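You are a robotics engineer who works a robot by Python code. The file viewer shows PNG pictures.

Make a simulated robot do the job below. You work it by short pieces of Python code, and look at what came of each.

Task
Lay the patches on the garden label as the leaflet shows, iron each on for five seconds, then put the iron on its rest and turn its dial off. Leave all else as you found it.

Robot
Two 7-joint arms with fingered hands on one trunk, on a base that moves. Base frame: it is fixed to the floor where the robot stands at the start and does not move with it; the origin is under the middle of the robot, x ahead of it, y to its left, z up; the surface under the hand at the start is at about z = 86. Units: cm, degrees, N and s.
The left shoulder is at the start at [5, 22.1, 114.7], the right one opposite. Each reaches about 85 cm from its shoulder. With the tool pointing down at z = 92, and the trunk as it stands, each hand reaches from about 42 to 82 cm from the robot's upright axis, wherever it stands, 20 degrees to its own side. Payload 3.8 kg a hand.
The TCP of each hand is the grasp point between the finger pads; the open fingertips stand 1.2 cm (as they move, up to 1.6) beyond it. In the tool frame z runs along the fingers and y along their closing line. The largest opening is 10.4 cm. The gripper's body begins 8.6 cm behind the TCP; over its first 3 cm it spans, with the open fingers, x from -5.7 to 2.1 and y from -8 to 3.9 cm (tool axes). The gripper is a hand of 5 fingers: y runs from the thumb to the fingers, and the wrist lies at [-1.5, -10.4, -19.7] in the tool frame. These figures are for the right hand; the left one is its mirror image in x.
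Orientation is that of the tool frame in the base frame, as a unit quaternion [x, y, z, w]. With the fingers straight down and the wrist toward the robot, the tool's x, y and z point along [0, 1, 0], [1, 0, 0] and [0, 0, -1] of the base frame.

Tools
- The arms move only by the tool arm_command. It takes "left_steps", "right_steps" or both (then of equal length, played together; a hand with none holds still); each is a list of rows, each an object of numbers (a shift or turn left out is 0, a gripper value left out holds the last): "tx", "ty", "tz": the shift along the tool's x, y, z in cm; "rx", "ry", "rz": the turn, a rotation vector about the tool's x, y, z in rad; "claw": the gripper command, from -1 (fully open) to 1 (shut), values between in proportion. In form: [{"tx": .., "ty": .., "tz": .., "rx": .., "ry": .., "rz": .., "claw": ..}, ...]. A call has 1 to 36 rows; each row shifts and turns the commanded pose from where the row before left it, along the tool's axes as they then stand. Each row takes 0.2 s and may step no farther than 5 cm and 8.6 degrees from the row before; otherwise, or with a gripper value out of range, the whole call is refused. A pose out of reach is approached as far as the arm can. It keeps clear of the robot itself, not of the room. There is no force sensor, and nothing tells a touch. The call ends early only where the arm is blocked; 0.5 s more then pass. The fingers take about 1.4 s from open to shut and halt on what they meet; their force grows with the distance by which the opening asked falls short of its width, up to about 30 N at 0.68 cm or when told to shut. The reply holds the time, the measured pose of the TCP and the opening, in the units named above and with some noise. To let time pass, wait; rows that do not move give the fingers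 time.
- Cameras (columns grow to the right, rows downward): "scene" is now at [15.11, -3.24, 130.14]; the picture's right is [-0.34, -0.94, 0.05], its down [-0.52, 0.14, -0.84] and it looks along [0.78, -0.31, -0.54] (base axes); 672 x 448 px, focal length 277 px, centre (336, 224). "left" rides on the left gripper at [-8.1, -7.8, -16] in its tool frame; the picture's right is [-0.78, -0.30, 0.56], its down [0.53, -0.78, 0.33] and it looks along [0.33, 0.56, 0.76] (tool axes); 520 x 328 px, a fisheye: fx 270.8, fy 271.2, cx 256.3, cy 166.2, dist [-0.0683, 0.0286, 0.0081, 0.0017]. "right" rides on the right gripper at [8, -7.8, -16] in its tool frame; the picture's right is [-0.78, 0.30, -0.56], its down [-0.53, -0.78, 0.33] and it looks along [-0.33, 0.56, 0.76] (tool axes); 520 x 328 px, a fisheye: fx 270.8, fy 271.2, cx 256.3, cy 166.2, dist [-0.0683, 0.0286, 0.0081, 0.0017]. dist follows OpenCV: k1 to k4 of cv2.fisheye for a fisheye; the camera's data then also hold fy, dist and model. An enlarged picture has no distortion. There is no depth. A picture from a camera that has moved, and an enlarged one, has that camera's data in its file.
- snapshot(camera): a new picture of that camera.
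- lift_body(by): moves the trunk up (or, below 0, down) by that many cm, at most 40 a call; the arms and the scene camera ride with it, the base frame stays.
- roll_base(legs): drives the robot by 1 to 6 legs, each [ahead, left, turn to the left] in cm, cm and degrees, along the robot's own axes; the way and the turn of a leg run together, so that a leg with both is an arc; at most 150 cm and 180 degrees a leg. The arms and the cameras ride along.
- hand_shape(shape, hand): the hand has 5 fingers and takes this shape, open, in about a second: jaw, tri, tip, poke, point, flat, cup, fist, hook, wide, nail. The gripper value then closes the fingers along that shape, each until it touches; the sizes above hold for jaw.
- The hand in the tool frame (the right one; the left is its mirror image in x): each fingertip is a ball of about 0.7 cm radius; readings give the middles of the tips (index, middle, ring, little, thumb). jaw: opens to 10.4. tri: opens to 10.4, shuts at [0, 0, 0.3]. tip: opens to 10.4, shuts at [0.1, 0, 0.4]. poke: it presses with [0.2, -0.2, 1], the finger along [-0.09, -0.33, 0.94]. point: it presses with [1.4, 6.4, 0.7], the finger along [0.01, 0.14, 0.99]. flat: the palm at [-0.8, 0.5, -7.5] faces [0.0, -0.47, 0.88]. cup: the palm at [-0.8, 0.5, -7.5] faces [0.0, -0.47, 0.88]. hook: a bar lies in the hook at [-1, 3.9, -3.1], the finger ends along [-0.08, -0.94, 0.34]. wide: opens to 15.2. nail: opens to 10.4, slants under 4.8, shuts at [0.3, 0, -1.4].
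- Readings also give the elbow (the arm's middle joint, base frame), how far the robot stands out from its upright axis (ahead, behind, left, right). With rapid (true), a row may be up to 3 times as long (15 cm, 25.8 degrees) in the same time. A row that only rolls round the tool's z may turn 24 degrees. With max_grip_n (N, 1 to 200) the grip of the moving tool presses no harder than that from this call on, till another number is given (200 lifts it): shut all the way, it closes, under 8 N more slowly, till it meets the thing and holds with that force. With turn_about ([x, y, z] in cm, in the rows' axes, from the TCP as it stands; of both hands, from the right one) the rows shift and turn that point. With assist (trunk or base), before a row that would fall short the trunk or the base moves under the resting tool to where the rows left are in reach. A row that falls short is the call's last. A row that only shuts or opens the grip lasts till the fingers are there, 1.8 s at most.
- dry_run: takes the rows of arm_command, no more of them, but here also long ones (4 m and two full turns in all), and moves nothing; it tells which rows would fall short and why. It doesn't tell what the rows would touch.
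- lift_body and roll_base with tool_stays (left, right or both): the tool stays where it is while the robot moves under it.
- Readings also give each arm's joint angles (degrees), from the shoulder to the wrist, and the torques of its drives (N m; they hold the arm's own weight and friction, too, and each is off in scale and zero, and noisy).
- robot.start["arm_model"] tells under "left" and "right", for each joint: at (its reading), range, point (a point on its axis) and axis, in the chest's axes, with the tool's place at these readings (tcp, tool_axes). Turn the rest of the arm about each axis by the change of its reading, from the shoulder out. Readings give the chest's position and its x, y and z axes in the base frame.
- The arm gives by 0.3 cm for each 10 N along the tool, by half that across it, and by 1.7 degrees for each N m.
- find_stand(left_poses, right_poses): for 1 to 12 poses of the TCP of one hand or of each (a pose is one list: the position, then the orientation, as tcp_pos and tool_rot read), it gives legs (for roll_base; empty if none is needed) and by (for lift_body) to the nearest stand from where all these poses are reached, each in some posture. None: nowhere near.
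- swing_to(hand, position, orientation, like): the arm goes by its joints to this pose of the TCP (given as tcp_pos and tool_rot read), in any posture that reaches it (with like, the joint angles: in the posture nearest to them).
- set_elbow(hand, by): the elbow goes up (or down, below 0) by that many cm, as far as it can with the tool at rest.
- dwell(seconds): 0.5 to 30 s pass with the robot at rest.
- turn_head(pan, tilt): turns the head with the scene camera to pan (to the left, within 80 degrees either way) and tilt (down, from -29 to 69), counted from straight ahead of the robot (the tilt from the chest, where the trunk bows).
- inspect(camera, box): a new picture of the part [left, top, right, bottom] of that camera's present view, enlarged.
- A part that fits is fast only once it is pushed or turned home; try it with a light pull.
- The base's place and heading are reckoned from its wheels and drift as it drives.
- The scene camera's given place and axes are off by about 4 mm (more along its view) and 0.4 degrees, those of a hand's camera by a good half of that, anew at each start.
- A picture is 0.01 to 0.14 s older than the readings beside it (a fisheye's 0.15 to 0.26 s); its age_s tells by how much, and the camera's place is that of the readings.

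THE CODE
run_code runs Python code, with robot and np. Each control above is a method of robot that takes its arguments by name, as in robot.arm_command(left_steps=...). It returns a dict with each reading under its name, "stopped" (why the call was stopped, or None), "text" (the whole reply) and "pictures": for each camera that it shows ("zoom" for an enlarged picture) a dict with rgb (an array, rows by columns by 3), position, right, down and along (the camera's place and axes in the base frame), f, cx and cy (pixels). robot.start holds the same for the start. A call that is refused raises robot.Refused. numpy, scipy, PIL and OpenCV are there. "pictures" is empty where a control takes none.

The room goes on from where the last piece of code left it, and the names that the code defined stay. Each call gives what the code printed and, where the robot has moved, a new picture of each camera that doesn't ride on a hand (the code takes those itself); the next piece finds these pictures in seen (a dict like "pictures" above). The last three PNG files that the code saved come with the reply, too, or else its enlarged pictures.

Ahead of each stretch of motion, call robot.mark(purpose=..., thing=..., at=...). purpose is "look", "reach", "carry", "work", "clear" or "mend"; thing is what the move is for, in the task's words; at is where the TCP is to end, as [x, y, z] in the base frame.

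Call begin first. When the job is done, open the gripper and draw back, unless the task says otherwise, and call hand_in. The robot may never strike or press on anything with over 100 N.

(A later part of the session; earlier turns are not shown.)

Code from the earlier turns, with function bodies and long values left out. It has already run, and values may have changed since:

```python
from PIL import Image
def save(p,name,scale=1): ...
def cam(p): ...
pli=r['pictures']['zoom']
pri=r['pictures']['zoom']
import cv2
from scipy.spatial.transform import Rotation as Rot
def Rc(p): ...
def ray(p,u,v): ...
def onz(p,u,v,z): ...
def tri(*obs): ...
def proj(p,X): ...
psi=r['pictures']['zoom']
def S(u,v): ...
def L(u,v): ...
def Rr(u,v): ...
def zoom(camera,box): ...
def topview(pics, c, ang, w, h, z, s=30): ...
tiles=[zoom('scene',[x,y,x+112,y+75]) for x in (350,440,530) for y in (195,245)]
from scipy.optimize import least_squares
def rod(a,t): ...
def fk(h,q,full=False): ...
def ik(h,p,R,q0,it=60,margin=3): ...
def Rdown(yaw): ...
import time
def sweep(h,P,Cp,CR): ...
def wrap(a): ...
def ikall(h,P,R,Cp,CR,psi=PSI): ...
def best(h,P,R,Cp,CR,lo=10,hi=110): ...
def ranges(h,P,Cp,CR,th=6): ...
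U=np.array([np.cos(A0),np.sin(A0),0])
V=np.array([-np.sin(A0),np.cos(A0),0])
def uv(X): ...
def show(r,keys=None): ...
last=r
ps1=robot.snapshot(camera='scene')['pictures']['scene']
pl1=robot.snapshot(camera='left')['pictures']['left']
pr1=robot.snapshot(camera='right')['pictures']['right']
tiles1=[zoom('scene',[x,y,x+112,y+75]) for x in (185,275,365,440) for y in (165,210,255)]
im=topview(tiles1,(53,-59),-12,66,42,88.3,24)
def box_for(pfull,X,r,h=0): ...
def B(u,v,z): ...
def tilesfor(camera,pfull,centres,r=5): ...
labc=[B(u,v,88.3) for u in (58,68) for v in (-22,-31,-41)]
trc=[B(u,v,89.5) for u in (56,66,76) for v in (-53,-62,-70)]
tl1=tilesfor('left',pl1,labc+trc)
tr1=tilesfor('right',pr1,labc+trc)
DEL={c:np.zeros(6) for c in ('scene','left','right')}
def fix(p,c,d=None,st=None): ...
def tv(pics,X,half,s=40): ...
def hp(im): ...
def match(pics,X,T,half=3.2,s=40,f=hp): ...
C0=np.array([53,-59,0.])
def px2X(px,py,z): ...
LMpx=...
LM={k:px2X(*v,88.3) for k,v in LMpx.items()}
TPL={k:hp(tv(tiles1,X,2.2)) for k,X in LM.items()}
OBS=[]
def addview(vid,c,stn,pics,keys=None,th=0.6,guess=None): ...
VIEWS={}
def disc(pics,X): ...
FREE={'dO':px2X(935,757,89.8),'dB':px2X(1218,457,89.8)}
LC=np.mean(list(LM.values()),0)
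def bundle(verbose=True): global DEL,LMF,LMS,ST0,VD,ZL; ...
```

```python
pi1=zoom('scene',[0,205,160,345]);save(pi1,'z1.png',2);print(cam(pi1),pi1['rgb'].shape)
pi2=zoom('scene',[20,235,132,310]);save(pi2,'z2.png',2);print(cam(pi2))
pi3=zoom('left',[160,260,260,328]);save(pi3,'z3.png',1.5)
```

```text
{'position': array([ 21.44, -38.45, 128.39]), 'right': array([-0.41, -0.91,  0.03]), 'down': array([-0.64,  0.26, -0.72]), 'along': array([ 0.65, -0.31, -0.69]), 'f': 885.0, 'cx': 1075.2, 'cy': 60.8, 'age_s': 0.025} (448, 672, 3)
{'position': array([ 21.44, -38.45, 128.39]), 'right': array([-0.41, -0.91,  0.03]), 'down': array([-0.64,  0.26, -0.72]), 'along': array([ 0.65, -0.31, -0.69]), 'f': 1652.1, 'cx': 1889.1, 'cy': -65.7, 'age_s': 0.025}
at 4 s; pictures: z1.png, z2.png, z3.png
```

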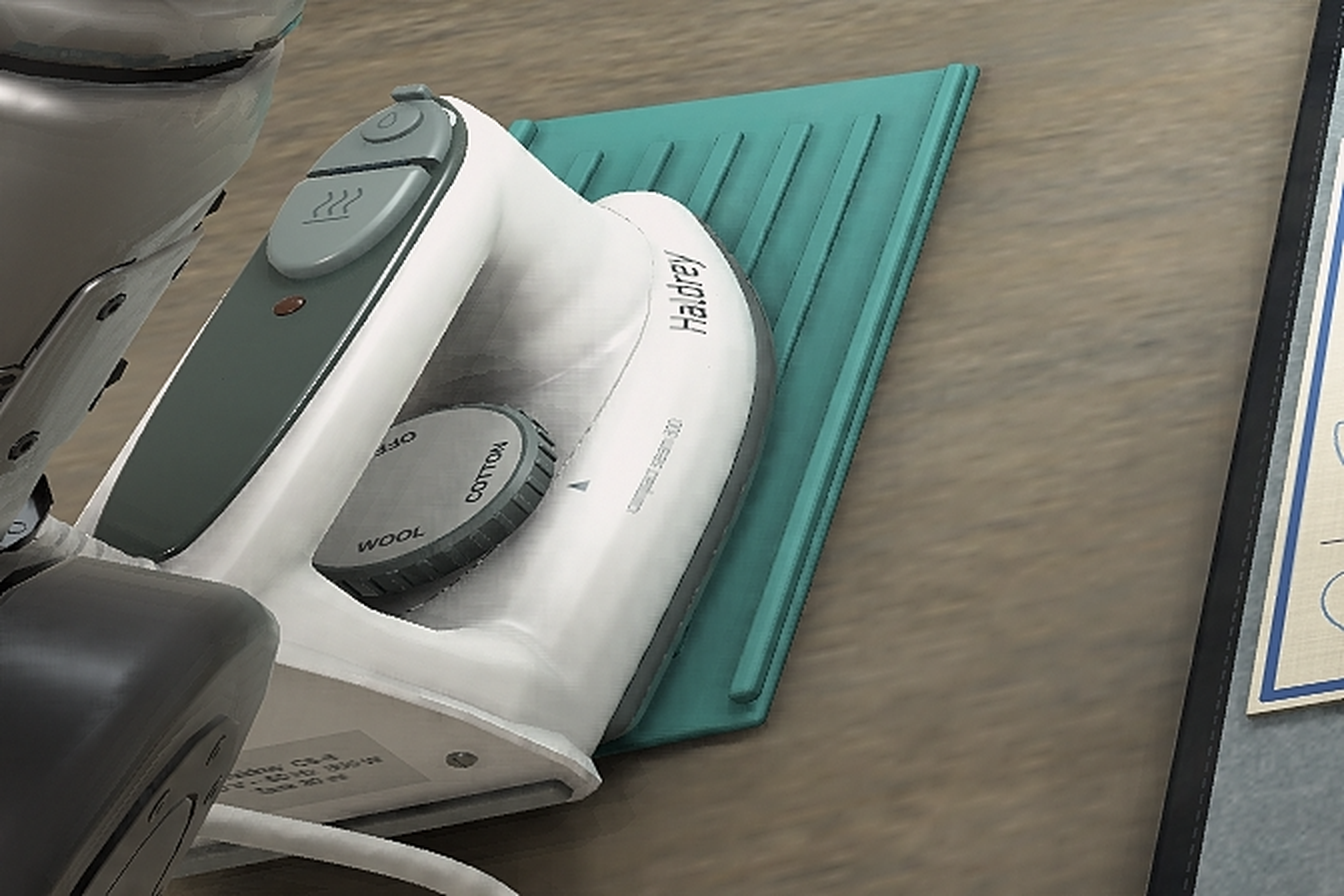

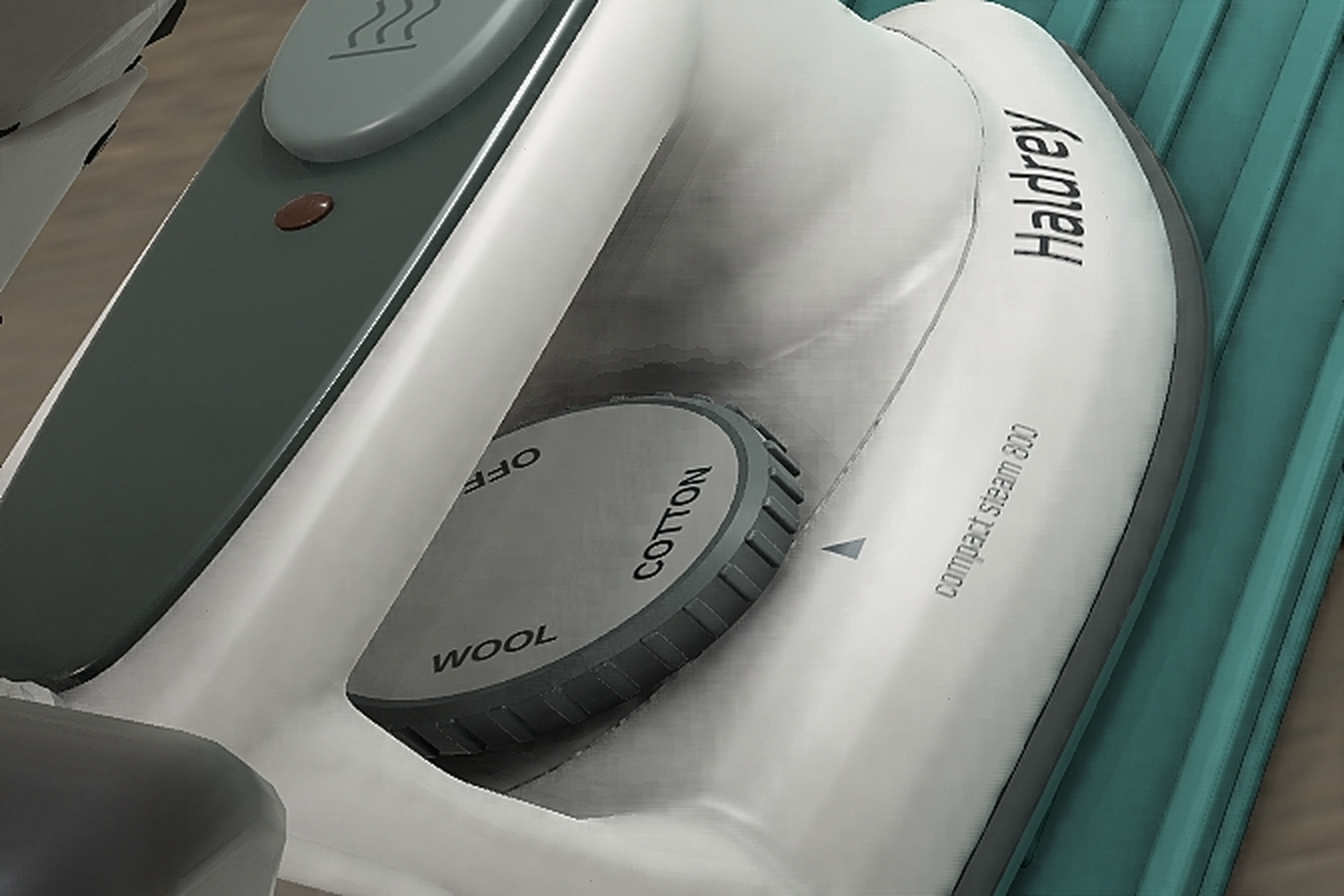

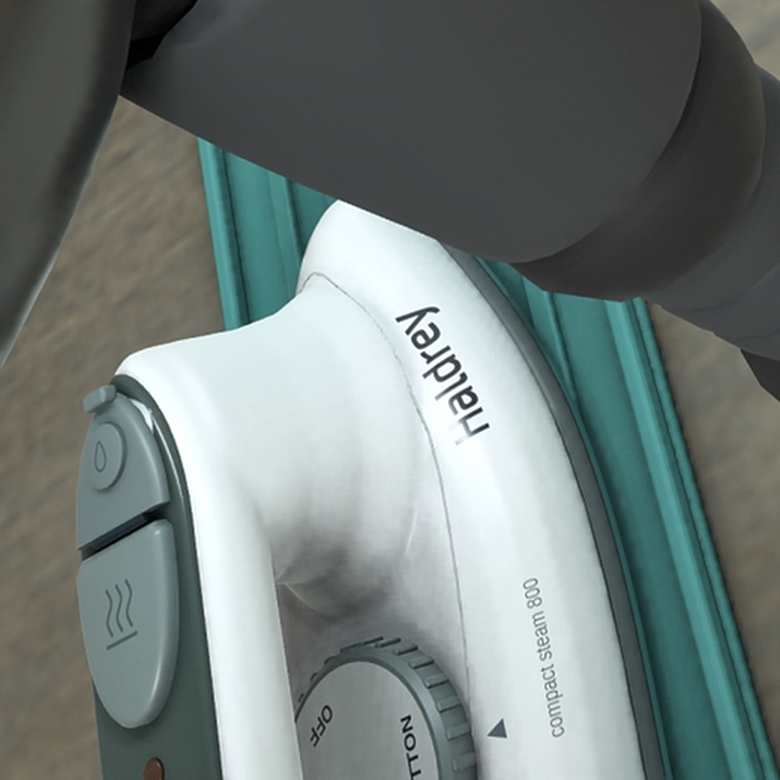

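```python
def FX(pics,c): return [fix(p,c) for p in pics]
def tvuv(pics,u,v,z,w,h=None,s=40):
    return topview(pics,B(u,v,0)[:2],-12,w,h or w,z,s)
def px_uv(pts,u,v,w,h,s):
    pts=np.asarray(pts,float);return np.stack([u+h/2-(pts[...,1]+.5)/s,v+w/2-(pts[...,0]+.5)/s],-1)
def uv_px(q,u,v,w,h,s):
    q=np.asarray(q,float);return np.stack([(v+w/2-q[...,1])*s-.5,(u+h/2-q[...,0])*s-.5],-1)
from scipy import ndimage as ndi
def outlines():
    s=50;u0,v0,w,h=63,-31,30,22
    im=tvuv(FX(tiles1,'scene'),u0,v0,ZL,w,h,s)
    g=im.astype(np.float32);d=cv2.GaussianBlur(g[...,2]-g[...,0],(0,0),1.5);d-=cv2.medianBlur((d+128).clip(0,255).astype(np.uint8),41).astype(np.float32)-128
    m=cv2.dilate((d>9).astype(np.uint8),np.ones((2,2),np.uint8),anchor=(0,0))|(d>9)
    m=(d>7).astype(np.uint8);lab,n=ndi.label(1-m);out=[]
    for k in range(1,n+1):
        a=(lab==k).sum()/s/s
        if 2.5<a<16:
            mk=ndi.binary_fill_holes(lab==k).astype(np.uint8);mk=cv2.dilate(mk,cv2.getStructuringElement(cv2.MORPH_ELLIPSE,(7,7)))
            c=max(cv2.findContours(mk,cv2.RETR_EXTERNAL,cv2.CHAIN_APPROX_NONE)[0],key=len)[:,0]
            yy,xx=np.nonzero(mk);ce=px_uv([xx.mean(),yy.mean()],u0,v0,w,h,s)
            out.append((ce,px_uv(c,u0,v0,w,h,s),mk.sum()/s/s));cv2.polylines(im,[c],True,(255,0,0),1)
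    return out,im
OL,im=outlines();Image.fromarray(im).save('t.png')
for ce,c,a in OL: print(ce,round(a,2),np.ptp(c,axis=0))
```

```text
[ 69.83 -27.86] 8.05 [3.58 3.98]
[ 69.73 -41.4 ] 7.23 [3.34 3.34]
[ 65.96 -21.91] 10.7 [3.96 3.8 ]
[ 65.93 -34.63] 10.67 [3.94 3.8 ]
[ 64.3  -28.26] 12.35 [3.94 4.24]
[ 64.26 -40.98] 12.31 [3.94 4.24]
[ 60.83 -21.9 ] 5.65 [5.44 1.02]
[ 60.8  -34.61] 5.62 [5.44 1.04]
[ 59.91 -28.26] 3.8 [3.66 1.04]
[ 59.88 -40.97] 3.75 [3.66 1.04]
[ 60.25 -19.81] 3.24 [2.44 2.22]
[ 60.24 -23.98] 3.21 [2.44 2.22]
[ 60.21 -32.53] 3.21 [2.44 2.2 ]
[ 60.2 -36.7] 3.22 [2.42 2.22]
[ 60.19 -43.06] 3.21 [2.44 2.22]
[ 55.66 -20.49] 5.22 [2.66 3.1 ]
[ 55.61 -42.35] 5.19 [2.66 3.1 ]
at 4 s; pictures: t.png
```

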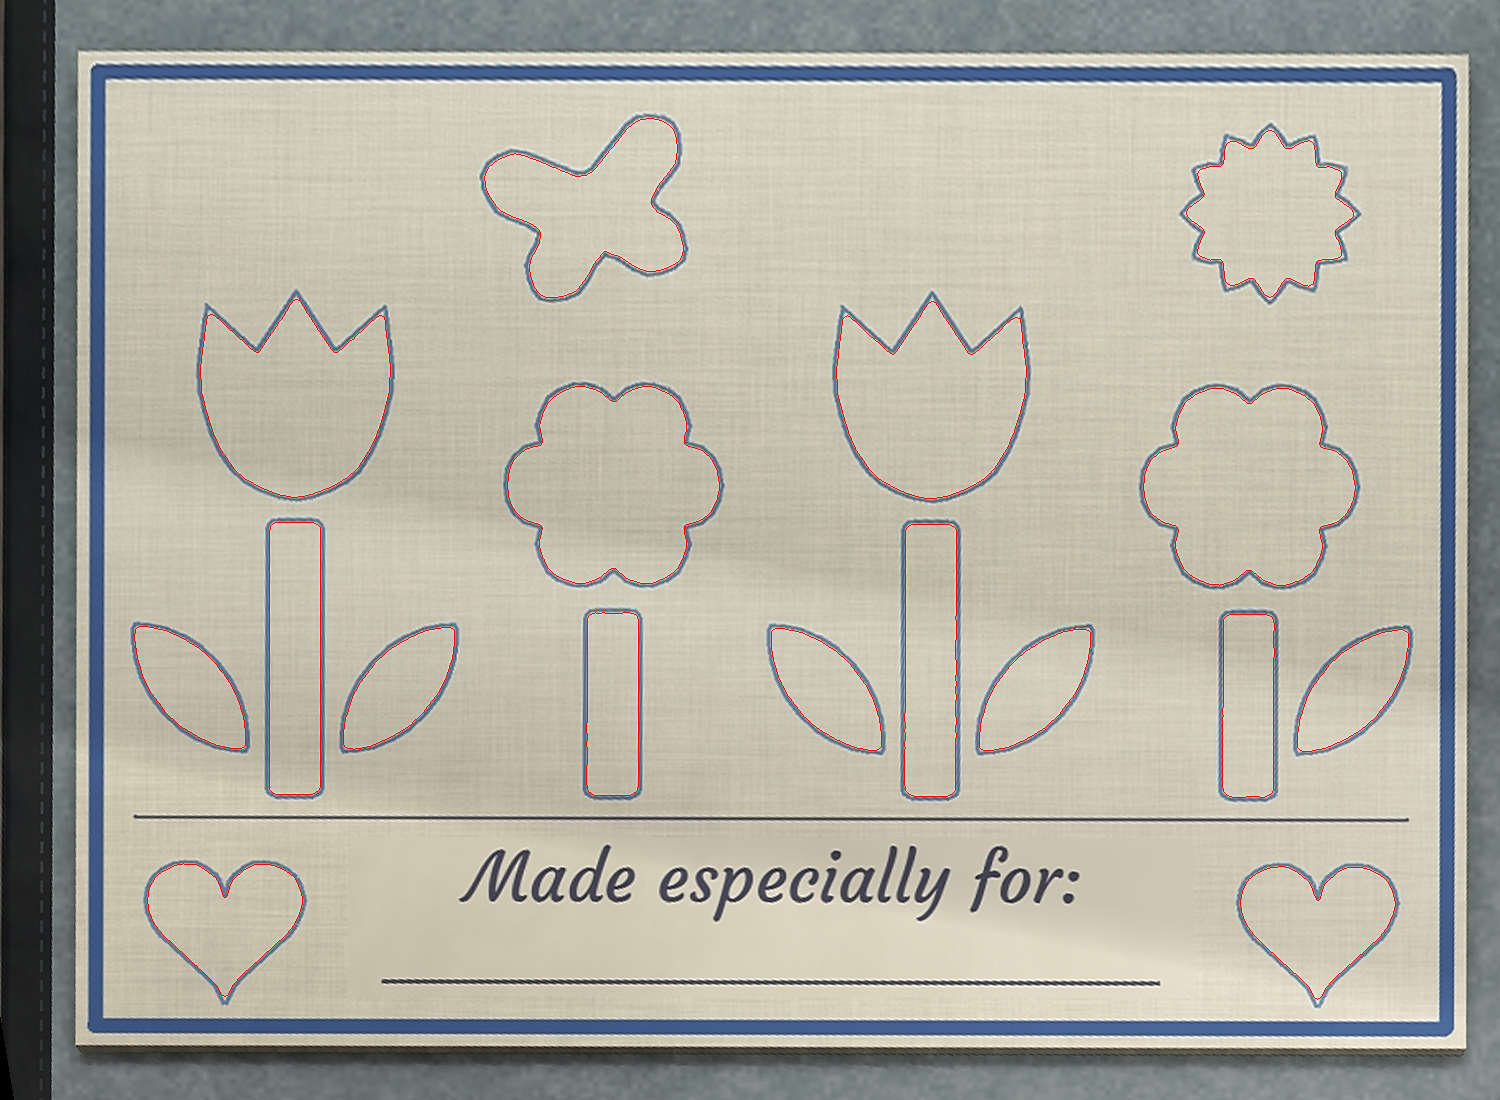

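```python
names=['but','sun','tulR','tulP','flB','flO','stL1','stL2','stS1','stS2','lf1','lf2','lf3','lf4','lf5','h1','h2']
OUT={n:o for n,o in zip(names,OL)}
def R2(a): a=np.radians(a);return np.array([[np.cos(a),-np.sin(a)],[np.sin(a),np.cos(a)]])
def pca_ang(c):
    m=cv2.moments(c.astype(np.float32));return np.degrees(0.5*np.arctan2(2*m['mu11'],m['mu20']-m['mu02']))
for n in ('lf1','lf2','lf3','lf4','lf5','stL1','stL2','stS1'): print(n,round(pca_ang(OUT[n][1]-OUT[n][0]),1),end='; ')
TANG={n:0. for n in names};TANG.update(lf1=42,lf2=-42,lf3=42,lf4=-42,lf5=-42,but=20)
SH={}
def mkshape(kind,n):
    c=(OUT[n][1]-OUT[n][0])*1.005@R2(-TANG[n]).T
    s=100;N=900;mk=np.zeros((N,N),np.uint8);cv2.fillPoly(mk,[np.round((c[:,::-1]*s+N/2)*16).astype(np.int32)],1,shift=4)
    sd=(ndi.distance_transform_edt(1-mk)-ndi.distance_transform_edt(mk))/s-0.04
    sd=ndi.gaussian_filter(sd,2)
    cc=max(cv2.findContours((sd<0).astype(np.uint8),cv2.RETR_EXTERNAL,cv2.CHAIN_APPROX_NONE)[0],key=len)[::6,0]
    SH[kind]=dict(sd=sd,c=(cc[:,::-1]-N/2)/s)
for kind,n in dict(but='but',sun='sun',tul='tulR',fl='flB',stL='stL1',stS='stS1',lf='lf1',h='h1').items(): mkshape(kind,n)
def sdf(kind,q):
    return ndi.map_coordinates(SH[kind]['sd'],[q[...,0]*100+450,q[...,1]*100+450],order=1,mode='nearest')
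KIND=dict(but='but',sun='sun',tulR='tul',tulP='tul',flB='fl',flO='fl',stL1='stL',stL2='stL',stS1='stS',stS2='stS',lf1='lf',lf2='lf',lf3='lf',lf4='lf',lf5='lf',h1='h',h2='h')
HUE=dict(but=(83,98,90),sun=(21.5,32,150),tulR=(171,184,120),tulP=(124,146,70),flB=(100,115,110),flO=(3,14.5,150),h1=(155,174,50),h2=(155,174,50))
for n in names:
    if n not in HUE: HUE[n]=(48,77,70)
TUV=np.array([U,V,[0,0,1.]])
def edgerays(pics,n,X,half=4,s=40):
    im=tvuv(pics,X[0],X[1],X[2],2*half,s=s);hsv=cv2.cvtColor(cv2.GaussianBlur(im,(0,0),1.0).astype(np.float32)/255,cv2.COLOR_RGB2HSV)
    H=hsv[...,0]/2;Sx=hsv[...,1]*255;Vx=hsv[...,2]*255;lo,hi,sm=HUE[n]
    m=(((H>lo)&(H<hi))|((H+180>lo)&(H+180<hi)))&(Sx>sm)&(Vx>18)
    m=ndi.binary_opening(ndi.binary_closing(m,np.ones((5,5))),np.ones((4,4)));m=ndi.binary_fill_holes(m)
    lab,k=ndi.label(m)
    if k==0: return None,im
    N=im.shape[0];yy,xx=np.mgrid[:N,:N];wt=np.exp(-((yy-N/2)**2+(xx-N/2)**2)/(2*(0.8*s)**2))
    sc=ndi.sum(wt,lab,range(1,k+1));m=lab==1+np.argmax(sc)
    occ=((Sx<45)&(Vx<OCCV)&~m)|(im.sum(2)==0);occ=ndi.binary_dilation(ndi.binary_opening(occ,np.ones((7,7))),np.ones((11,11)))
    c=max(cv2.findContours(m.astype(np.uint8),cv2.RETR_EXTERNAL,cv2.CHAIN_APPROX_NONE)[0],key=len)[::2,0]
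    c=c[~occ[c[:,1],c[:,0]]]
    if len(c)<15: return None,im
    P=np.c_[px_uv(c,X[0],X[1],2*half,2*half,s),np.full(len(c),X[2])];o=TUV@pics[0]['position']
    im=im.copy();im[c[:,1],c[:,0]]=(255,255,255)
    return (o,P-o),im
OCCV=150;TH=0.35
def Rp(x): return Rot.from_euler('ZYX',[x[3],x[4],x[5]],degrees=True).as_matrix()
def fitpatch(n,views,x0,free=(0,1,3),th=None,half=4):
    """x: u,v,z of the top face, heading, two tilts"""
    th=th or TH;x0=np.r_[x0,np.zeros(6-len(x0))];E=[];ims=[]
    for pics in views:
        e,im=edgerays(pics,n,x0[:3],half);ims.append(im)
        if e is not None:E.append(e)
    free=list(free)
    def res(y):
        x=x0.copy();x[free]=y;R=Rp(x);r=[]
        for o,d in E:
            ol=R.T@(o-x[:3]);dl=d@R
            r.append(np.min([sdf(KIND[n],(ol+dl*((zz-ol[2])/dl[:,2])[:,None])[:,:2]) for zz in np.linspace(-th,0,5)],0))
        return np.concatenate(r)
    y=x0[free]
    for fs,ls in ((0.3,'soft_l1'),(0.04,'cauchy')):
        s=least_squares(res,y,loss=ls,f_scale=fs,x_scale=[[.1,.1,.1,3,3,3][i] for i in free],diff_step=None,jac=lambda y:np.stack([(res(y+e)-res(y-e))/(2*e.sum()) for e in np.diag([[.01,.01,.01,.3,.3,.3][i] for i in free])],1),max_nfev=25);y=s.x
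    x=x0.copy();x[free]=y;R=Rp(x)
    for im,pics in zip(ims,views):
        o=TUV@pics[0]['position']
        for zz,col in ((0,(255,0,0)),):
            P=np.c_[SH[KIND[n]]['c'],np.full(len(SH[KIND[n]]['c']),zz)]@R.T+x[:3];P=o+(P-o)*((x0[2]-o[2])/(P[:,2]-o[2]))[:,None]
            cv2.polylines(im,[np.round(uv_px(P[:,:2],x0[0],x0[1],2*half,2*half,40)).astype(np.int32)],True,col,1)
    return x,np.median(np.abs(s.fun)),ims
G=dict(stL1=(1358,765,0),stL2=(1268,765,-30),stS1=(1162,597,-30),stS2=(1072,299,-15),lf1=(937,611,0),lf3=(1372,590,-5),lf2=(1079,701,-80),lf4=(927,230,60),lf5=(1061,205,-85),
       tulR=(1360,438,180),tulP=(1247,122,163),flB=(1227,451,0),flO=(936,757,0),sun=(1060,606,0),but=(1355,278,0),h1=(928,444,0),h2=(1213,288,0))
FLOOR=('lf2','lf4','lf5')
PP={};allims=[]
vS=FX(tiles1,'scene');vR=FX(tr1,'right');vS0=[fix(p,'scene',st=ST0) for p in tiles];vL=FX(tl1,'left')
for n,(px,py,a) in G.items():
    z=88.7 if n in FLOOR else 89.65
    X=px2X(px,py,88.3);o=pr1['position'];X=o+(X-o)*(z-o[2])/(88.3-o[2])
    vs=[vS,vS0]+([] if n in('stL1','stL2','lf3') else [vR])+([vL] if n in ('tulP','lf4','lf5','stS2','h1','h2') else [])
    x,e,ims=fitpatch(n,vs,np.r_[uv(X),a],free=(0,1,2,3));PP[n]=x;print(n,x[:4],round(e,3));allims.append(ims[0])
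def sheet(ims,name,nc=6):
    ims=list(ims)+[np.zeros_like(ims[0])]*((-len(ims))%nc);Image.fromarray(np.vstack([np.hstack(ims[i:i+nc]) for i in range(0,len(ims),nc)])).save(name)
sheet(allims,'t.png')
```

```text
lf1 41.6; lf2 -41.9; lf3 41.6; lf4 -41.9; lf5 -41.9; stL1 -0.0; stL2 -0.2; stS1 -0.2; stL1 [ 53.77 -69.65  89.64  -0.17] 0.039
stL2 [ 53.35 -65.94  89.66 -31.84] 0.034
stS1 [ 60.09 -61.71  89.65 -31.81] 0.037
stS2 [ 72.13 -58.08  89.64 -17.6 ] 0.035
lf1 [ 59.48 -52.59  89.62  -0.8 ] 0.03
lf3 [ 60.35 -70.07  89.67  -4.31] 0.026
lf2 [ 55.95 -58.54  88.86 -81.12] 0.031
lf4 [ 75.52 -52.28  88.83  68.58] 0.04
lf5 [ 76.51 -57.84  88.86 -84.55] 0.039
tulR [ 66.38 -69.75  89.67 180.82] 0.018
tulP [ 79.3  -65.29  89.66 159.58] 0.039
flB [ 65.98 -64.32  89.62  -0.29] 0.042
flO [ 53.55 -52.52  89.67   0.01] 0.015
sun [ 59.66 -57.54  89.65   0.26] 0.029
but [ 73.02 -69.55  89.61   5.17] 0.043
h1 [ 66.24 -52.16  89.63  -0.28] 0.048
h2 [ 72.7  -63.81  89.71  -1.19] 0.101
at 4 s; pictures: t.png
```

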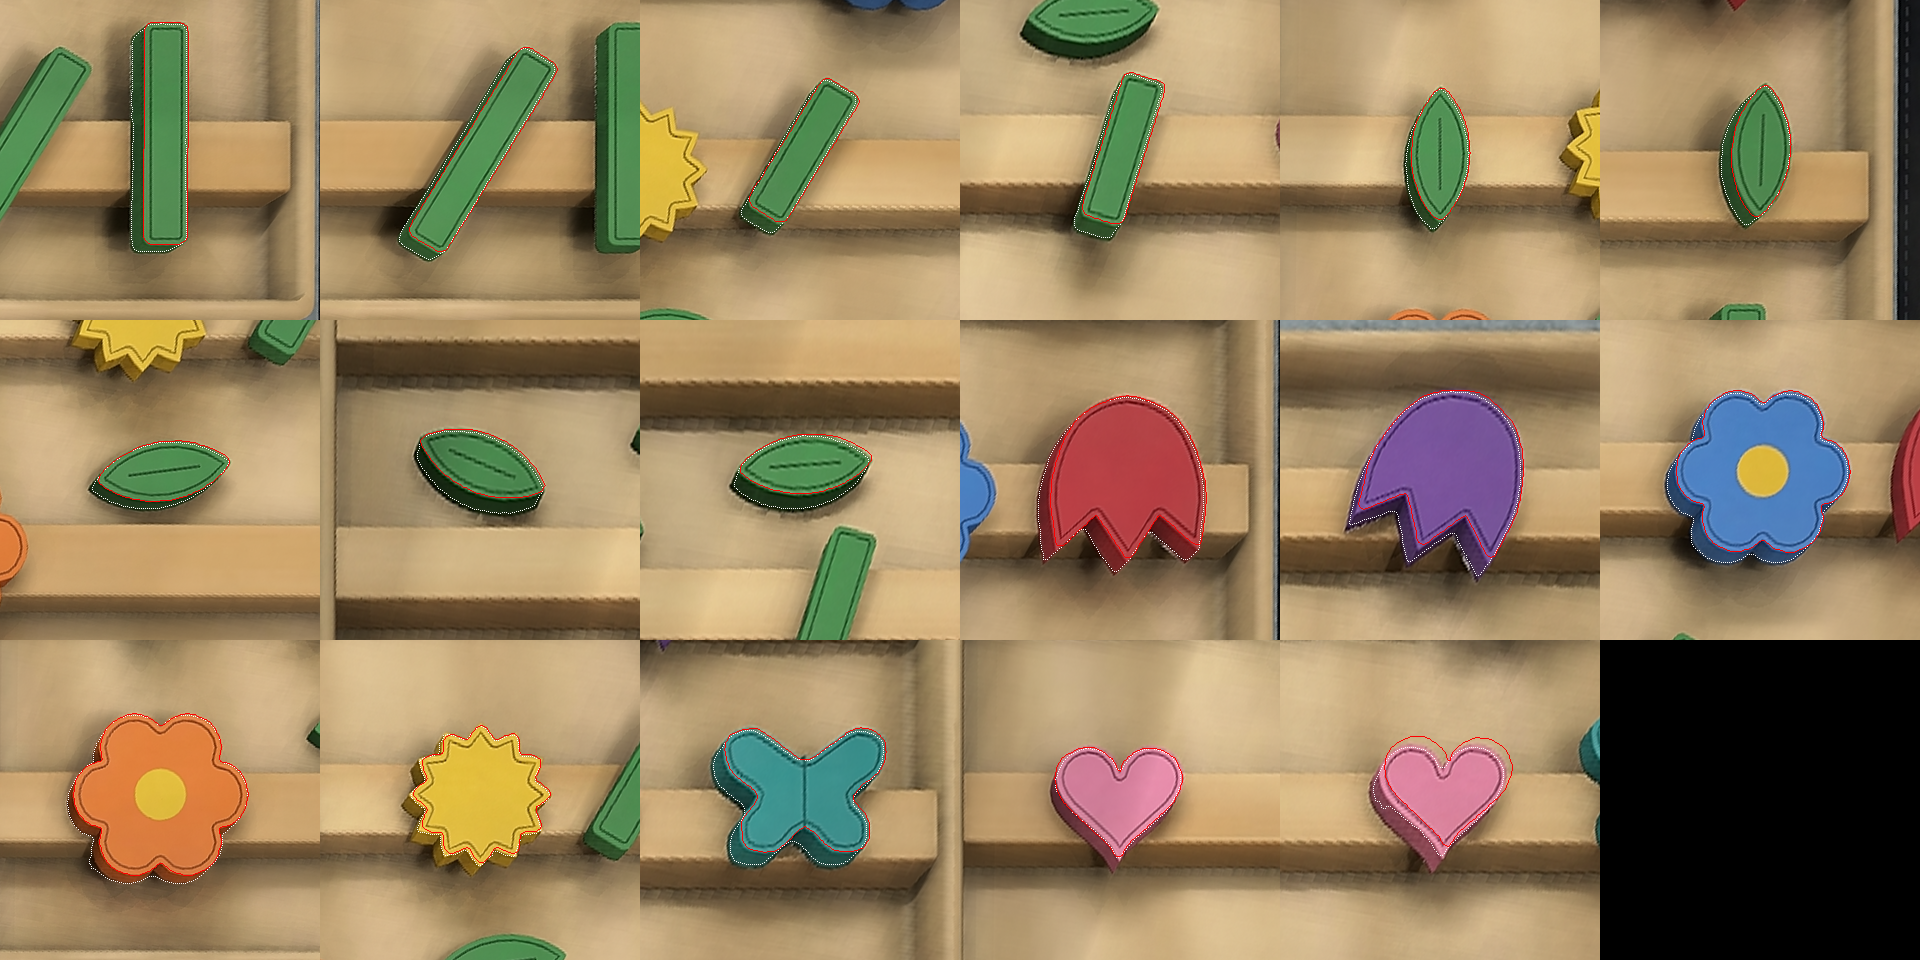

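```python
HUE['h1']=HUE['h2']=(155,181,50);TH=0.4
x,e,ims=fitpatch('h2',[vS,vS0,vR,vL],PP['h2'],free=(0,1,2,3));print(x,e);PP['h2']=x
Cp=np.array(last['chest position']);CR=np.array(last['chest axes']).T
def RD(yaw): return Rdown(yaw-12)
def quat(R): return [float(a) for a in Rot.from_matrix(R).as_quat()]
def table(h,P,R,lo=0,hi=130,st=10,br=(0,1)):
    ps_=np.radians(np.arange(lo,hi+1,st*1.));o=ikall(h,P,R,Cp,CR,ps_)
    if o is None: print('out');return
    Q,mg,el=o
    for i in range(len(ps_)): print(int(round(np.degrees(ps_[i]))),uv(el[i]).round(0),*[f'{Q[b,i].round(0)} {mg[b,i]:.0f}' for b in br])
print('left park');table('left',B(60,2,110),RD(-90),20,110,15)
print('left iron');table('left',B(60,2,95.5),RD(-90),20,110,15,(0,))
print('left ironing');table('left',B(56,-41,96.5),RD(-90),20,110,15,(0,))
print('right stem');table('right',B(53.8,-69.6,97),RD(90),20,110,15)
print('right place');table('right',B(60.8,-21.9,88.5),RD(90),20,110,15)
```

```text
[ 72.6  -63.77  89.65   0.62   0.     0.  ] 0.03469220883191437
left park
20 [ 40.  10. 105.] [  66.   41.   -3.   85.   91. -130.  -53.] -15 [ 66.  41.  -3.  85. -89. 130. 127.] -15
35 [ 37.  13. 108.] [  68.   51.  -15.   85.  102. -121.  -55.] -6 [ 68.  51. -15.  85. -78. 121. 125.] -6
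50 [ 35.  16. 111.] [  76.   61.  -32.   85.  112. -111.  -58.] 4 [ 76.  61. -32.  85. -68. 111. 122.] 4
65 [ 32.  17. 115.] [  94.   69.  -59.   85.  122. -103.  -62.] 12 [ 94.  69. -59.  85. -58. 103. 118.] 12
80 [ 31.  17. 120.] [124.  71. -98.  85. 133. -95. -68.] 20 [124.  71. -98.  85. -47.  95. 112.] 20
95 [ 29.  17. 124.] [ 150.   66. -133.   85.  144.  -89.  -75.] 14 [ 150.   66. -133.   85.  -36.   89.  105.] 14
110 [ 29.  15. 129.] [ 164.   58. -155.   85.  156.  -84.  -84.] -8 [ 164.   58. -155.   85.  -24.   84.   96.] -8
left iron
20 [35.  8. 97.] [  42.   35.    7.   92.   77. -124.  -68.] -9
35 [33. 12. 99.] [  41.   46.   -2.   92.   89. -114.  -67.] 1
50 [ 31.  15. 103.] [  43.   57.  -14.   92.  100. -104.  -68.] 11
65 [ 30.  17. 108.] [ 53.  68. -32.  92. 110. -94. -70.] 21
80 [ 29.  18. 113.] [ 81.  75. -69.  92. 121. -85. -75.] 30
95 [ 29.  18. 118.] [ 125.   74. -121.   92.  134.  -76.  -81.] 26
110 [ 30.  17. 123.] [ 148.   66. -153.   92.  147.  -70.  -89.] -6
left ironing
20 [ 40. -14.  94.] [  48.   -6.  -32.  102.   49. -106.  -30.] 9
35 [42. -9. 96.] [ 55.   4. -41. 102.  61. -97. -23.] 18
50 [ 44.  -5. 100.] [ 64.  13. -51. 102.  71. -87. -19.] 28
65 [ 46.  -2. 105.] [ 75.  19. -62. 102.  81. -77. -16.] 38
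80 [ 47.  -0. 110.] [ 87.  24. -76. 102.  91. -66. -15.] 42
95 [ 47.   1. 116.] [100.  25. -90. 102. 102. -55. -17.] 42
110 [ 46.  -0. 121.] [ 114.   24. -104.  102.  115.  -44.  -21.] 42
right stem
20 [ 31. -73.  96.] [  32.   40.   19.   99.   85. -130.  -68.] -15 [ 32.  40.  19.  99. -95. 130. 112.] -15
35 [ 28. -77.  99.] [  27.   52.   14.   99.   95. -119.  -68.] -4 [ 27.  52.  14.  99. -85. 119. 112.] -4
50 [ 25. -80. 103.] [  23.   63.    8.   99.  105. -108.  -70.] 7 [ 23.  63.   8.  99. -75. 108. 110.] 7
65 [ 24. -82. 108.] [ 20.  75.   2.  99. 115. -98. -74.] 17 [ 20.  75.   2.  99. -65.  98. 106.] 17
80 [ 23. -83. 114.] [ 30.  87. -16.  99. 125. -89. -79.] 26 [ 30.  87. -16.  99. -55.  89. 101.] 26
95 [ 23. -82. 119.] [-177.   81. -179.   99.  136.  -81.  -86.] -111 [-177.   81. -179.   99.  -44.   81.   94.] -111
110 [ 23. -81. 125.] [-179.   69.  174.   99.  148.  -74.  -95.] -113 [-179.   69.  174.   99.  -32.   74.   85.] -113
right place
20 [ 39. -50.  93.] [ 46.  -4. -32.  89.  47. -96. -42.] 19 [  46.   -4.  -32.   89. -133.   96.  138.] 19
35 [ 41. -54.  95.] [ 52.   5. -42.  89.  59. -88. -36.] 27 [  52.    5.  -42.   89. -121.   88.  144.] 27
50 [ 43. -57.  98.] [ 61.  12. -54.  89.  70. -79. -31.] 35 [  61.   12.  -54.   89. -110.   79.  149.] 23
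65 [ 45. -60. 102.] [ 71.  18. -67.  89.  80. -69. -29.] 41 [  71.   18.  -67.   89. -100.   69.  151.] 21
80 [ 46. -61. 107.] [ 82.  21. -81.  89.  91. -60. -28.] 44 [ 82.  21. -81.  89. -89.  60. 152.] 20
95 [ 47. -61. 112.] [ 94.  21. -95.  89. 103. -50. -29.] 44 [ 94.  21. -95.  89. -77.  50. 151.] 21
110 [ 48. -60. 117.] [ 105.   19. -109.   89.  118.  -40.  -34.] 38 [ 105.   19. -109.   89.  -62.   40.  146.] 26
at 4 s; pictures: none, as the robot has not moved
```

```python
def post(h,P,R,psi,b=0):
    Q,mg,el=ikall(h,P,R,Cp,CR,np.radians([psi]));return Q[b,0]
def jpath(h,q0,q1,n=6):
    for t in np.linspace(0,1,n+1):
        p,R,pts,axs=fk(h,np.array(q0)*(1-t)+t*np.array(q1),True)
        print(round(t,2),'tcp',uv(Cp+CR@p).round(1),'z',(TUV@CR@R[:,2]).round(2),'elbow',uv(Cp+CR@pts[3]).round(1),'wrist',uv(Cp+CR@pts[5]).round(1))
qL=post('left',B(60,2,108),RD(-90),68);print(qL);jpath('left',last['left_joint angles'],qL)
qR=post('right',B(53.8,-69.6,98),RD(90),66);print(qR);jpath('right',last['right_joint angles'],qR)
print('cord top',uv(tri((psi,468/1.5,228/1.5),(pli,635/2,630/2),(pri,450/2,452/2))[0]))
```

```text
[ 92.69  70.47 -61.45  86.64 122.72 -99.88 -64.21]
0.0 tcp [ 68.2 -23.7 107.2] z [-0.  0. -1.] elbow [ 45.6  -3.  103.3] wrist [ 57.8 -22.2 127. ]
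0.17 tcp [ 67.5 -19.5 105.3] z [-0.1   0.21 -0.97] elbow [ 45.1   1.3 105.5] wrist [ 60.2 -19.  126.4]
0.33 tcp [ 66.5 -14.7 104.2] z [-0.16  0.34 -0.93] elbow [ 43.8   5.4 107.7] wrist [ 62.3 -14.6 126.2]
0.5 tcp [ 65.1  -9.8 103.9] z [-0.17  0.39 -0.91] elbow [ 41.7   9.1 109.9] wrist [ 63.8  -9.1 126.3]
0.67 tcp [ 63.4  -5.3 104.5] z [-0.15  0.35 -0.93] elbow [ 38.9  12.4 112. ] wrist [ 64.4  -2.5 126.6]
0.83 tcp [ 61.7  -1.4 105.8] z [-0.1   0.21 -0.97] elbow [ 35.5  15.2 113.7] wrist [ 63.7   4.8 127.2]
1.0 tcp [ 60.   2. 108.] z [ 0. -0. -1.] elbow [ 31.6  17.5 114.9] wrist [ 61.5  12.4 127.7]
[ 21.98  76.93   0.71  98.64 116.16 -98.02 -73.38]
0.0 tcp [ 57.1 -55.6 111.5] z [ 0.  0. -1.] elbow [ 22.2 -78.9 128.9] wrist [ 46.7 -57.1 131.2]
0.17 tcp [ 56.7 -60.3 110.7] z [-0.08 -0.08 -0.99] elbow [ 21.7 -80.5 125.8] wrist [ 48.3 -61.9 131.3]
0.33 tcp [ 55.9 -64.2 109.1] z [-0.14 -0.13 -0.98] elbow [ 21.5 -81.6 122.5] wrist [ 49.7 -66.6 130.4]
0.5 tcp [ 55.  -67.2 106.8] z [-0.17 -0.17 -0.97] elbow [ 21.6 -82.3 119.1] wrist [ 51.  -71.1 128.5]
0.67 tcp [ 54.3 -69.2 104.1] z [-0.15 -0.17 -0.97] elbow [ 21.9 -82.6 115.7] wrist [ 52.4 -74.9 125.7]
0.83 tcp [ 53.9 -70.  101.1] z [-0.09 -0.12 -0.99] elbow [ 22.6 -82.5 112.3] wrist [ 53.8 -78.  122. ]
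1.0 tcp [ 53.8 -69.6  98. ] z [-0. -0. -1.] elbow [ 23.6 -81.9 109. ] wrist [ 55.3 -80.  117.7]
cord top [ 54.09   1.58 101.47]
at 4 s; pictures: none, as the robot has not moved
```

```python
def fl(a): return [float(x) for x in a]
robot.mark(purpose='reach',thing='iron',at=fl(B(60,2,108)))
r=robot.swing_to(hand='left',position=fl(B(60,2,108)),orientation=quat(RD(-90)),like=fl(qL));show(r,['stopped','left_tcp_pos','left_tool_rot','left_joint angles','left_elbow'])
robot.mark(purpose='reach',thing='long stem patch',at=fl(B(53.8,-69.6,98)))
r=robot.hand_shape(shape='nail',hand='right');print(r['right_fingertips'],r['right_finger_gap'])
r=robot.swing_to(hand='right',position=fl(B(53.8,-69.6,98)),orientation=quat(RD(90)),like=fl(qR));print(r['text']);last=r
pr2=robot.snapshot(camera='right')['pictures']['right'];save(pr2,'r.png',2)
ps2=robot.snapshot(camera='scene')['pictures']['scene'];save(ps2,'s.png',2);print(cam(ps2))
```

```text
stopped None
left_tcp_pos [59.12, -10.49, 107.91]
left_tool_rot [0.994, -0.107, -0.001, -0.001]
left_joint angles [89.3, 69.8, -57.0, 86.7, 121.4, -101.1, -63.6]
left_elbow [34.96, 10.26, 114.43]
[[-0.02, 5.85, 0.22], [-0.97, -0.41, -4.17], [-2.52, -0.75, -5.19], [-3.73, -0.91, -5.65], [0.02, -5.95, 0.28]] 9.77
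clock: 10.1
left_tcp_pos: [59.1, -10.48, 107.93]
left_tool_rot: [0.994, -0.105, -0.001, -0.002]
left_finger_gap: 10.36
left_shape: jaw
left_fingertips: [[-0.64, 5.87, 0.25], [1.12, 5.89, 0.4], [2.78, 5.97, 0.0], [4.24, 5.76, -1.85], [-0.06, -5.9, 0.21]]
left_joint angles: [89.8, 69.8, -57.3, 86.7, 121.5, -101.2, -63.5]
left_joint torques: [12.12, 1.23, 7.24, 0.11, 0.58, 0.45, -0.04]
left_elbow: [34.9, 10.45, 114.51]
right_tcp_pos: [38.18, -79.2, 98.02]
right_tool_rot: [0.105, 0.994, 0.002, -0.002]
right_finger_gap: 9.77
right_shape: nail
right_fingertips: [[-0.02, 5.85, 0.22], [-0.87, -0.37, -4.69], [-2.51, -0.78, -5.55], [-3.62, -0.74, -6.14], [0.01, -6.09, 0.17]]
right_joint angles: [21.8, 75.8, 1.9, 98.7, 115.3, -99.1, -72.8]
right_joint torques: [11.28, 15.4, 8.1, 0.88, 0.48, 0.11, 0.02]
right_elbow: [6.43, -85.01, 108.24]
trunk travel left (down, up): [-22.5, 23.1]
robot x, y, heading: [7.44, -33.52, -12.1]
stands out: [52.2, 38.1, 55.1, 56.7]
chest position: [8.57, -33.67, 115.1]
chest axes: [[0.968, -0.2071, -0.142], [0.2092, 0.9779, -0.0001], [0.1388, -0.0296, 0.9899]]
head pan, tilt: [-12.0, 36.0]
{'position': array([ 21.48, -38.44, 128.28]), 'right': array([-0.41, -0.91,  0.03]), 'down': array([-0.64,  0.26, -0.72]), 'along': array([ 0.65, -0.31, -0.69]), 'f': 276.6, 'cx': 336.0, 'cy': 224.0, 'age_s': 0.037}
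at 11 s; pictures: scene, r.png, s.png
```

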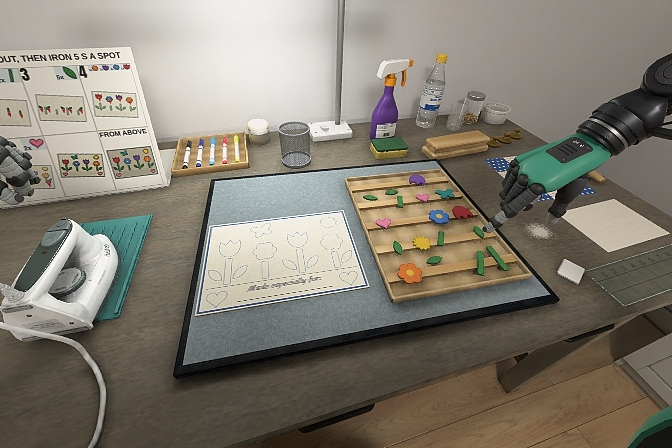

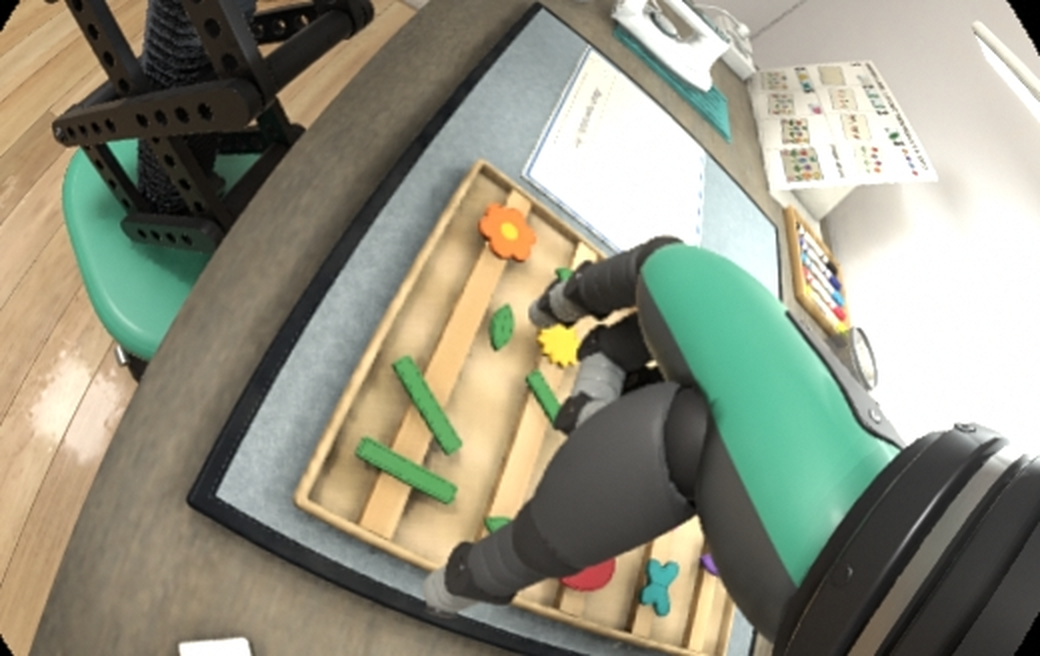

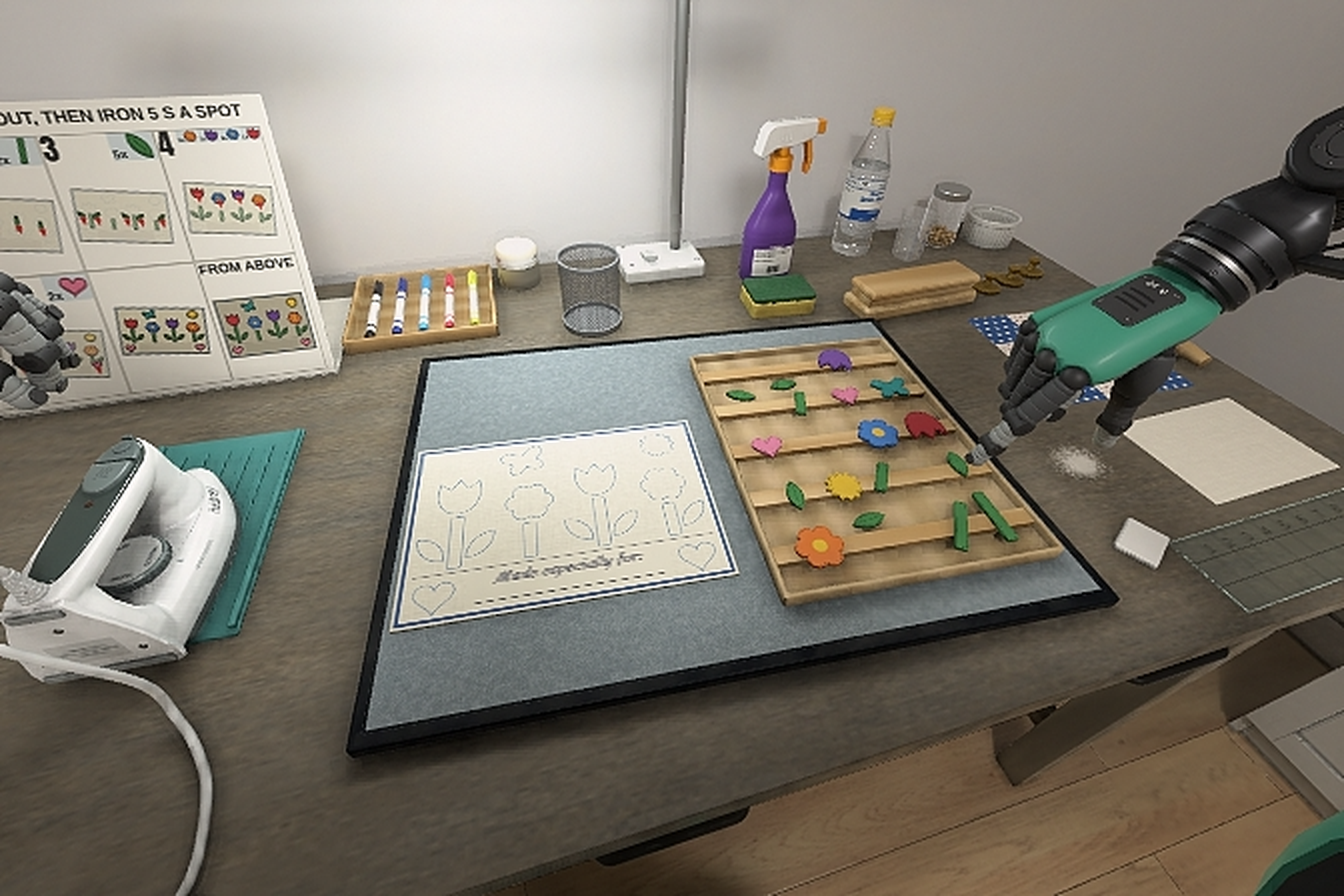

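```python
def Pb(x): return B(x[0],x[1],x[2])
def addpatches(vid,c,stn,pics,ns,emax=0.05):
    fp=[fix(p,c,st=ST0 if stn==0 else None) for p in pics];VIEWS[vid]=(c,stn,cam(pics[0]));out=[]
    for n in ns:
        try: x,e,ims=fitpatch(n,[fp],PP[n])
        except Exception as ex: print(n,'fail');continue
        out.append(ims[0])
        if e>emax: print(vid,n,'skip',round(e,3));continue
        FREE.setdefault('p'+n,Pb(PP[n]));d=Rc(fp[0]).T@(Pb(x)-fp[0]['position']);OBS.append((vid,c,stn,'p'+n,d/np.linalg.norm(d)))
    return out
tr2=tilesfor('right',pr2,[Pb(PP[n]) for n in ('stL1','stL2','flO','lf2')]+labc,4)
near=['stL1','stL2','flO','lf2','sun','lf1','stS1','h1','stS2','flB','lf4','lf5']
addpatches('S1','scene',1,tiles1,near);addpatches('S0','scene',0,tiles,near);addpatches('R1','right',1,tr1,near[2:]);addpatches('L1','left',1,tl1,['h1','stS2','lf4','lf5'])
o=addpatches('R2','right',1,tr2,['stL1','stL2','flO','lf2']);sheet(o,'t.png',4)
addview('R2','right',1,tr2,guess={k:LMF[k] for k in LM})
t0=time.time();bundle();print(time.time()-t0)
```

```text
S1 stL1 skip 0.065
S1 lf4 skip 0.073
S0 sun skip 0.133
R2 stL1 skip 0.06
R2 stL2 skip 0.06
R2 15
scene [ 0.07  0.    0.02 -0.21 -0.06  0.04]
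left [-0.09 -0.11  0.16 -0.03  0.01  0.17]
right [ 0.16 -0.23 -0.09  0.19  0.06  0.06]
st0 [ 0.2  -0.26 -0.1 ] label z 88.16 +- 0.20 xy sd [0.12 0.16] rms 0.010120658478481728
dO [ 53.75 -52.56  89.62]
dB [ 66.19 -64.39  89.61]
pstL2 [ 53.57 -66.11  89.54]
pflO [ 53.74 -52.58  89.6 ]
plf2 [ 56.14 -58.59  88.9 ]
psun [ 59.87 -57.61  89.59]
plf1 [ 59.62 -52.58  89.69]
pstS1 [ 60.32 -61.81  89.55]
ph1 [ 66.5  -52.24  89.6 ]
pstS2 [ 72.4  -58.14  89.59]
pflB [ 66.27 -64.48  89.49]
plf5 [ 76.68 -57.84  88.95]
pstL1 [ 53.86 -69.6   89.66]
plf4 [ 75.67 -52.23  88.94]
scale 0.9993562423273098 shift [-0.1   0.02 -0.14]
S1 [-0.   -0.01 -0.02  0.01  0.   -0.01]
S0 [ 0.    0.01 -0.   -0.02 -0.01  0.01]
L1 [-0.01 -0.01  0.   -0.02  0.   -0.02]
R1 [-0.    0.06  0.02 -0.02  0.02  0.01]
R2 [ 0.01 -0.07 -0.03  0.05 -0.01 -0.01]
2.3353030681610107
at 13 s; pictures: t.png
```

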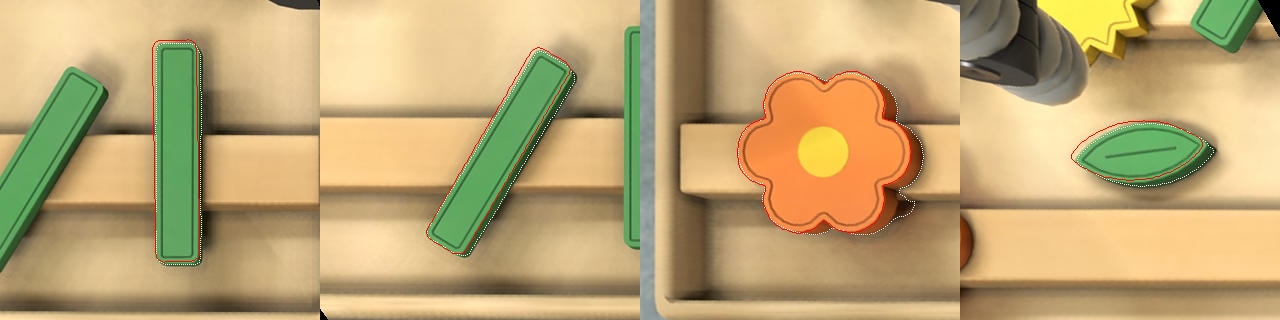

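```python
OFF=0
def sdf(kind,q):
    return ndi.map_coordinates(SH[kind]['sd'],[q[...,0]*100+450,q[...,1]*100+450],order=1,mode='nearest')+OFF
vS=FX(tiles1,'scene');vR=FX(tr1,'right');vS0=[fix(p,'scene',st=ST0) for p in tiles];vL=FX(tl1,'left');vR2=FX(tr2,'right')
cases=[('stL2',vR2),('stL1',vR2),('lf2',vR2),('stS1',vS),('stS1',vS0),('lf1',vS),('lf1',vR),('stS2',vS),('flB',vS),('flB',vR),('h1',vR),('h1',vS)]
for OFF in (0.03,0.06,0.09):
    for th in (0.3,0.4,0.5):
        es=[fitpatch(n,[v],PP[n],th=th)[1] for n,v in cases];print(OFF,th,np.round(np.array(es)*100,1),round(np.mean(es)*100,2))
```

```text
0.03 0.3 [0.8 0.8 0.8 1.1 1.  1.  0.9 1.2 1.4 1.  1.5 1.9] 1.12
0.03 0.4 [2.4 2.1 1.9 1.8 3.4 1.8 0.7 2.3 2.  1.5 1.2 1.7] 1.9
0.03 0.5 [2.4 3.4 2.2 2.9 2.5 2.3 0.9 3.  2.5 2.4 1.4 2.3] 2.35
0.06 0.3 [3.2 2.2 2.8 2.3 2.9 2.5 3.4 2.7 3.5 3.7 4.1 4. ] 3.1
0.06 0.4 [0.9 1.1 1.1 1.1 1.4 1.3 2.9 0.9 2.  1.9 3.1 1.6] 1.61
0.06 0.5 [2.6 1.2 1.3 1.1 4.9 1.6 2.3 1.4 3.1 2.1 2.  3. ] 2.21
0.09 0.3 [5.1 4.7 2.4 4.4 5.1 2.8 3.4 4.7 7.3 5.6 6.7 7.7] 4.98
0.09 0.4 [3.3 3.1 2.6 3.7 1.8 2.6 3.4 2.8 3.4 4.6 4.4 3.2] 3.25
0.09 0.5 [0.9 2.  1.7 2.5 2.3 1.4 3.5 2.4 3.6 2.9 3.3 2.3] 2.41
at 13 s; pictures: none, as the robot has not moved
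```

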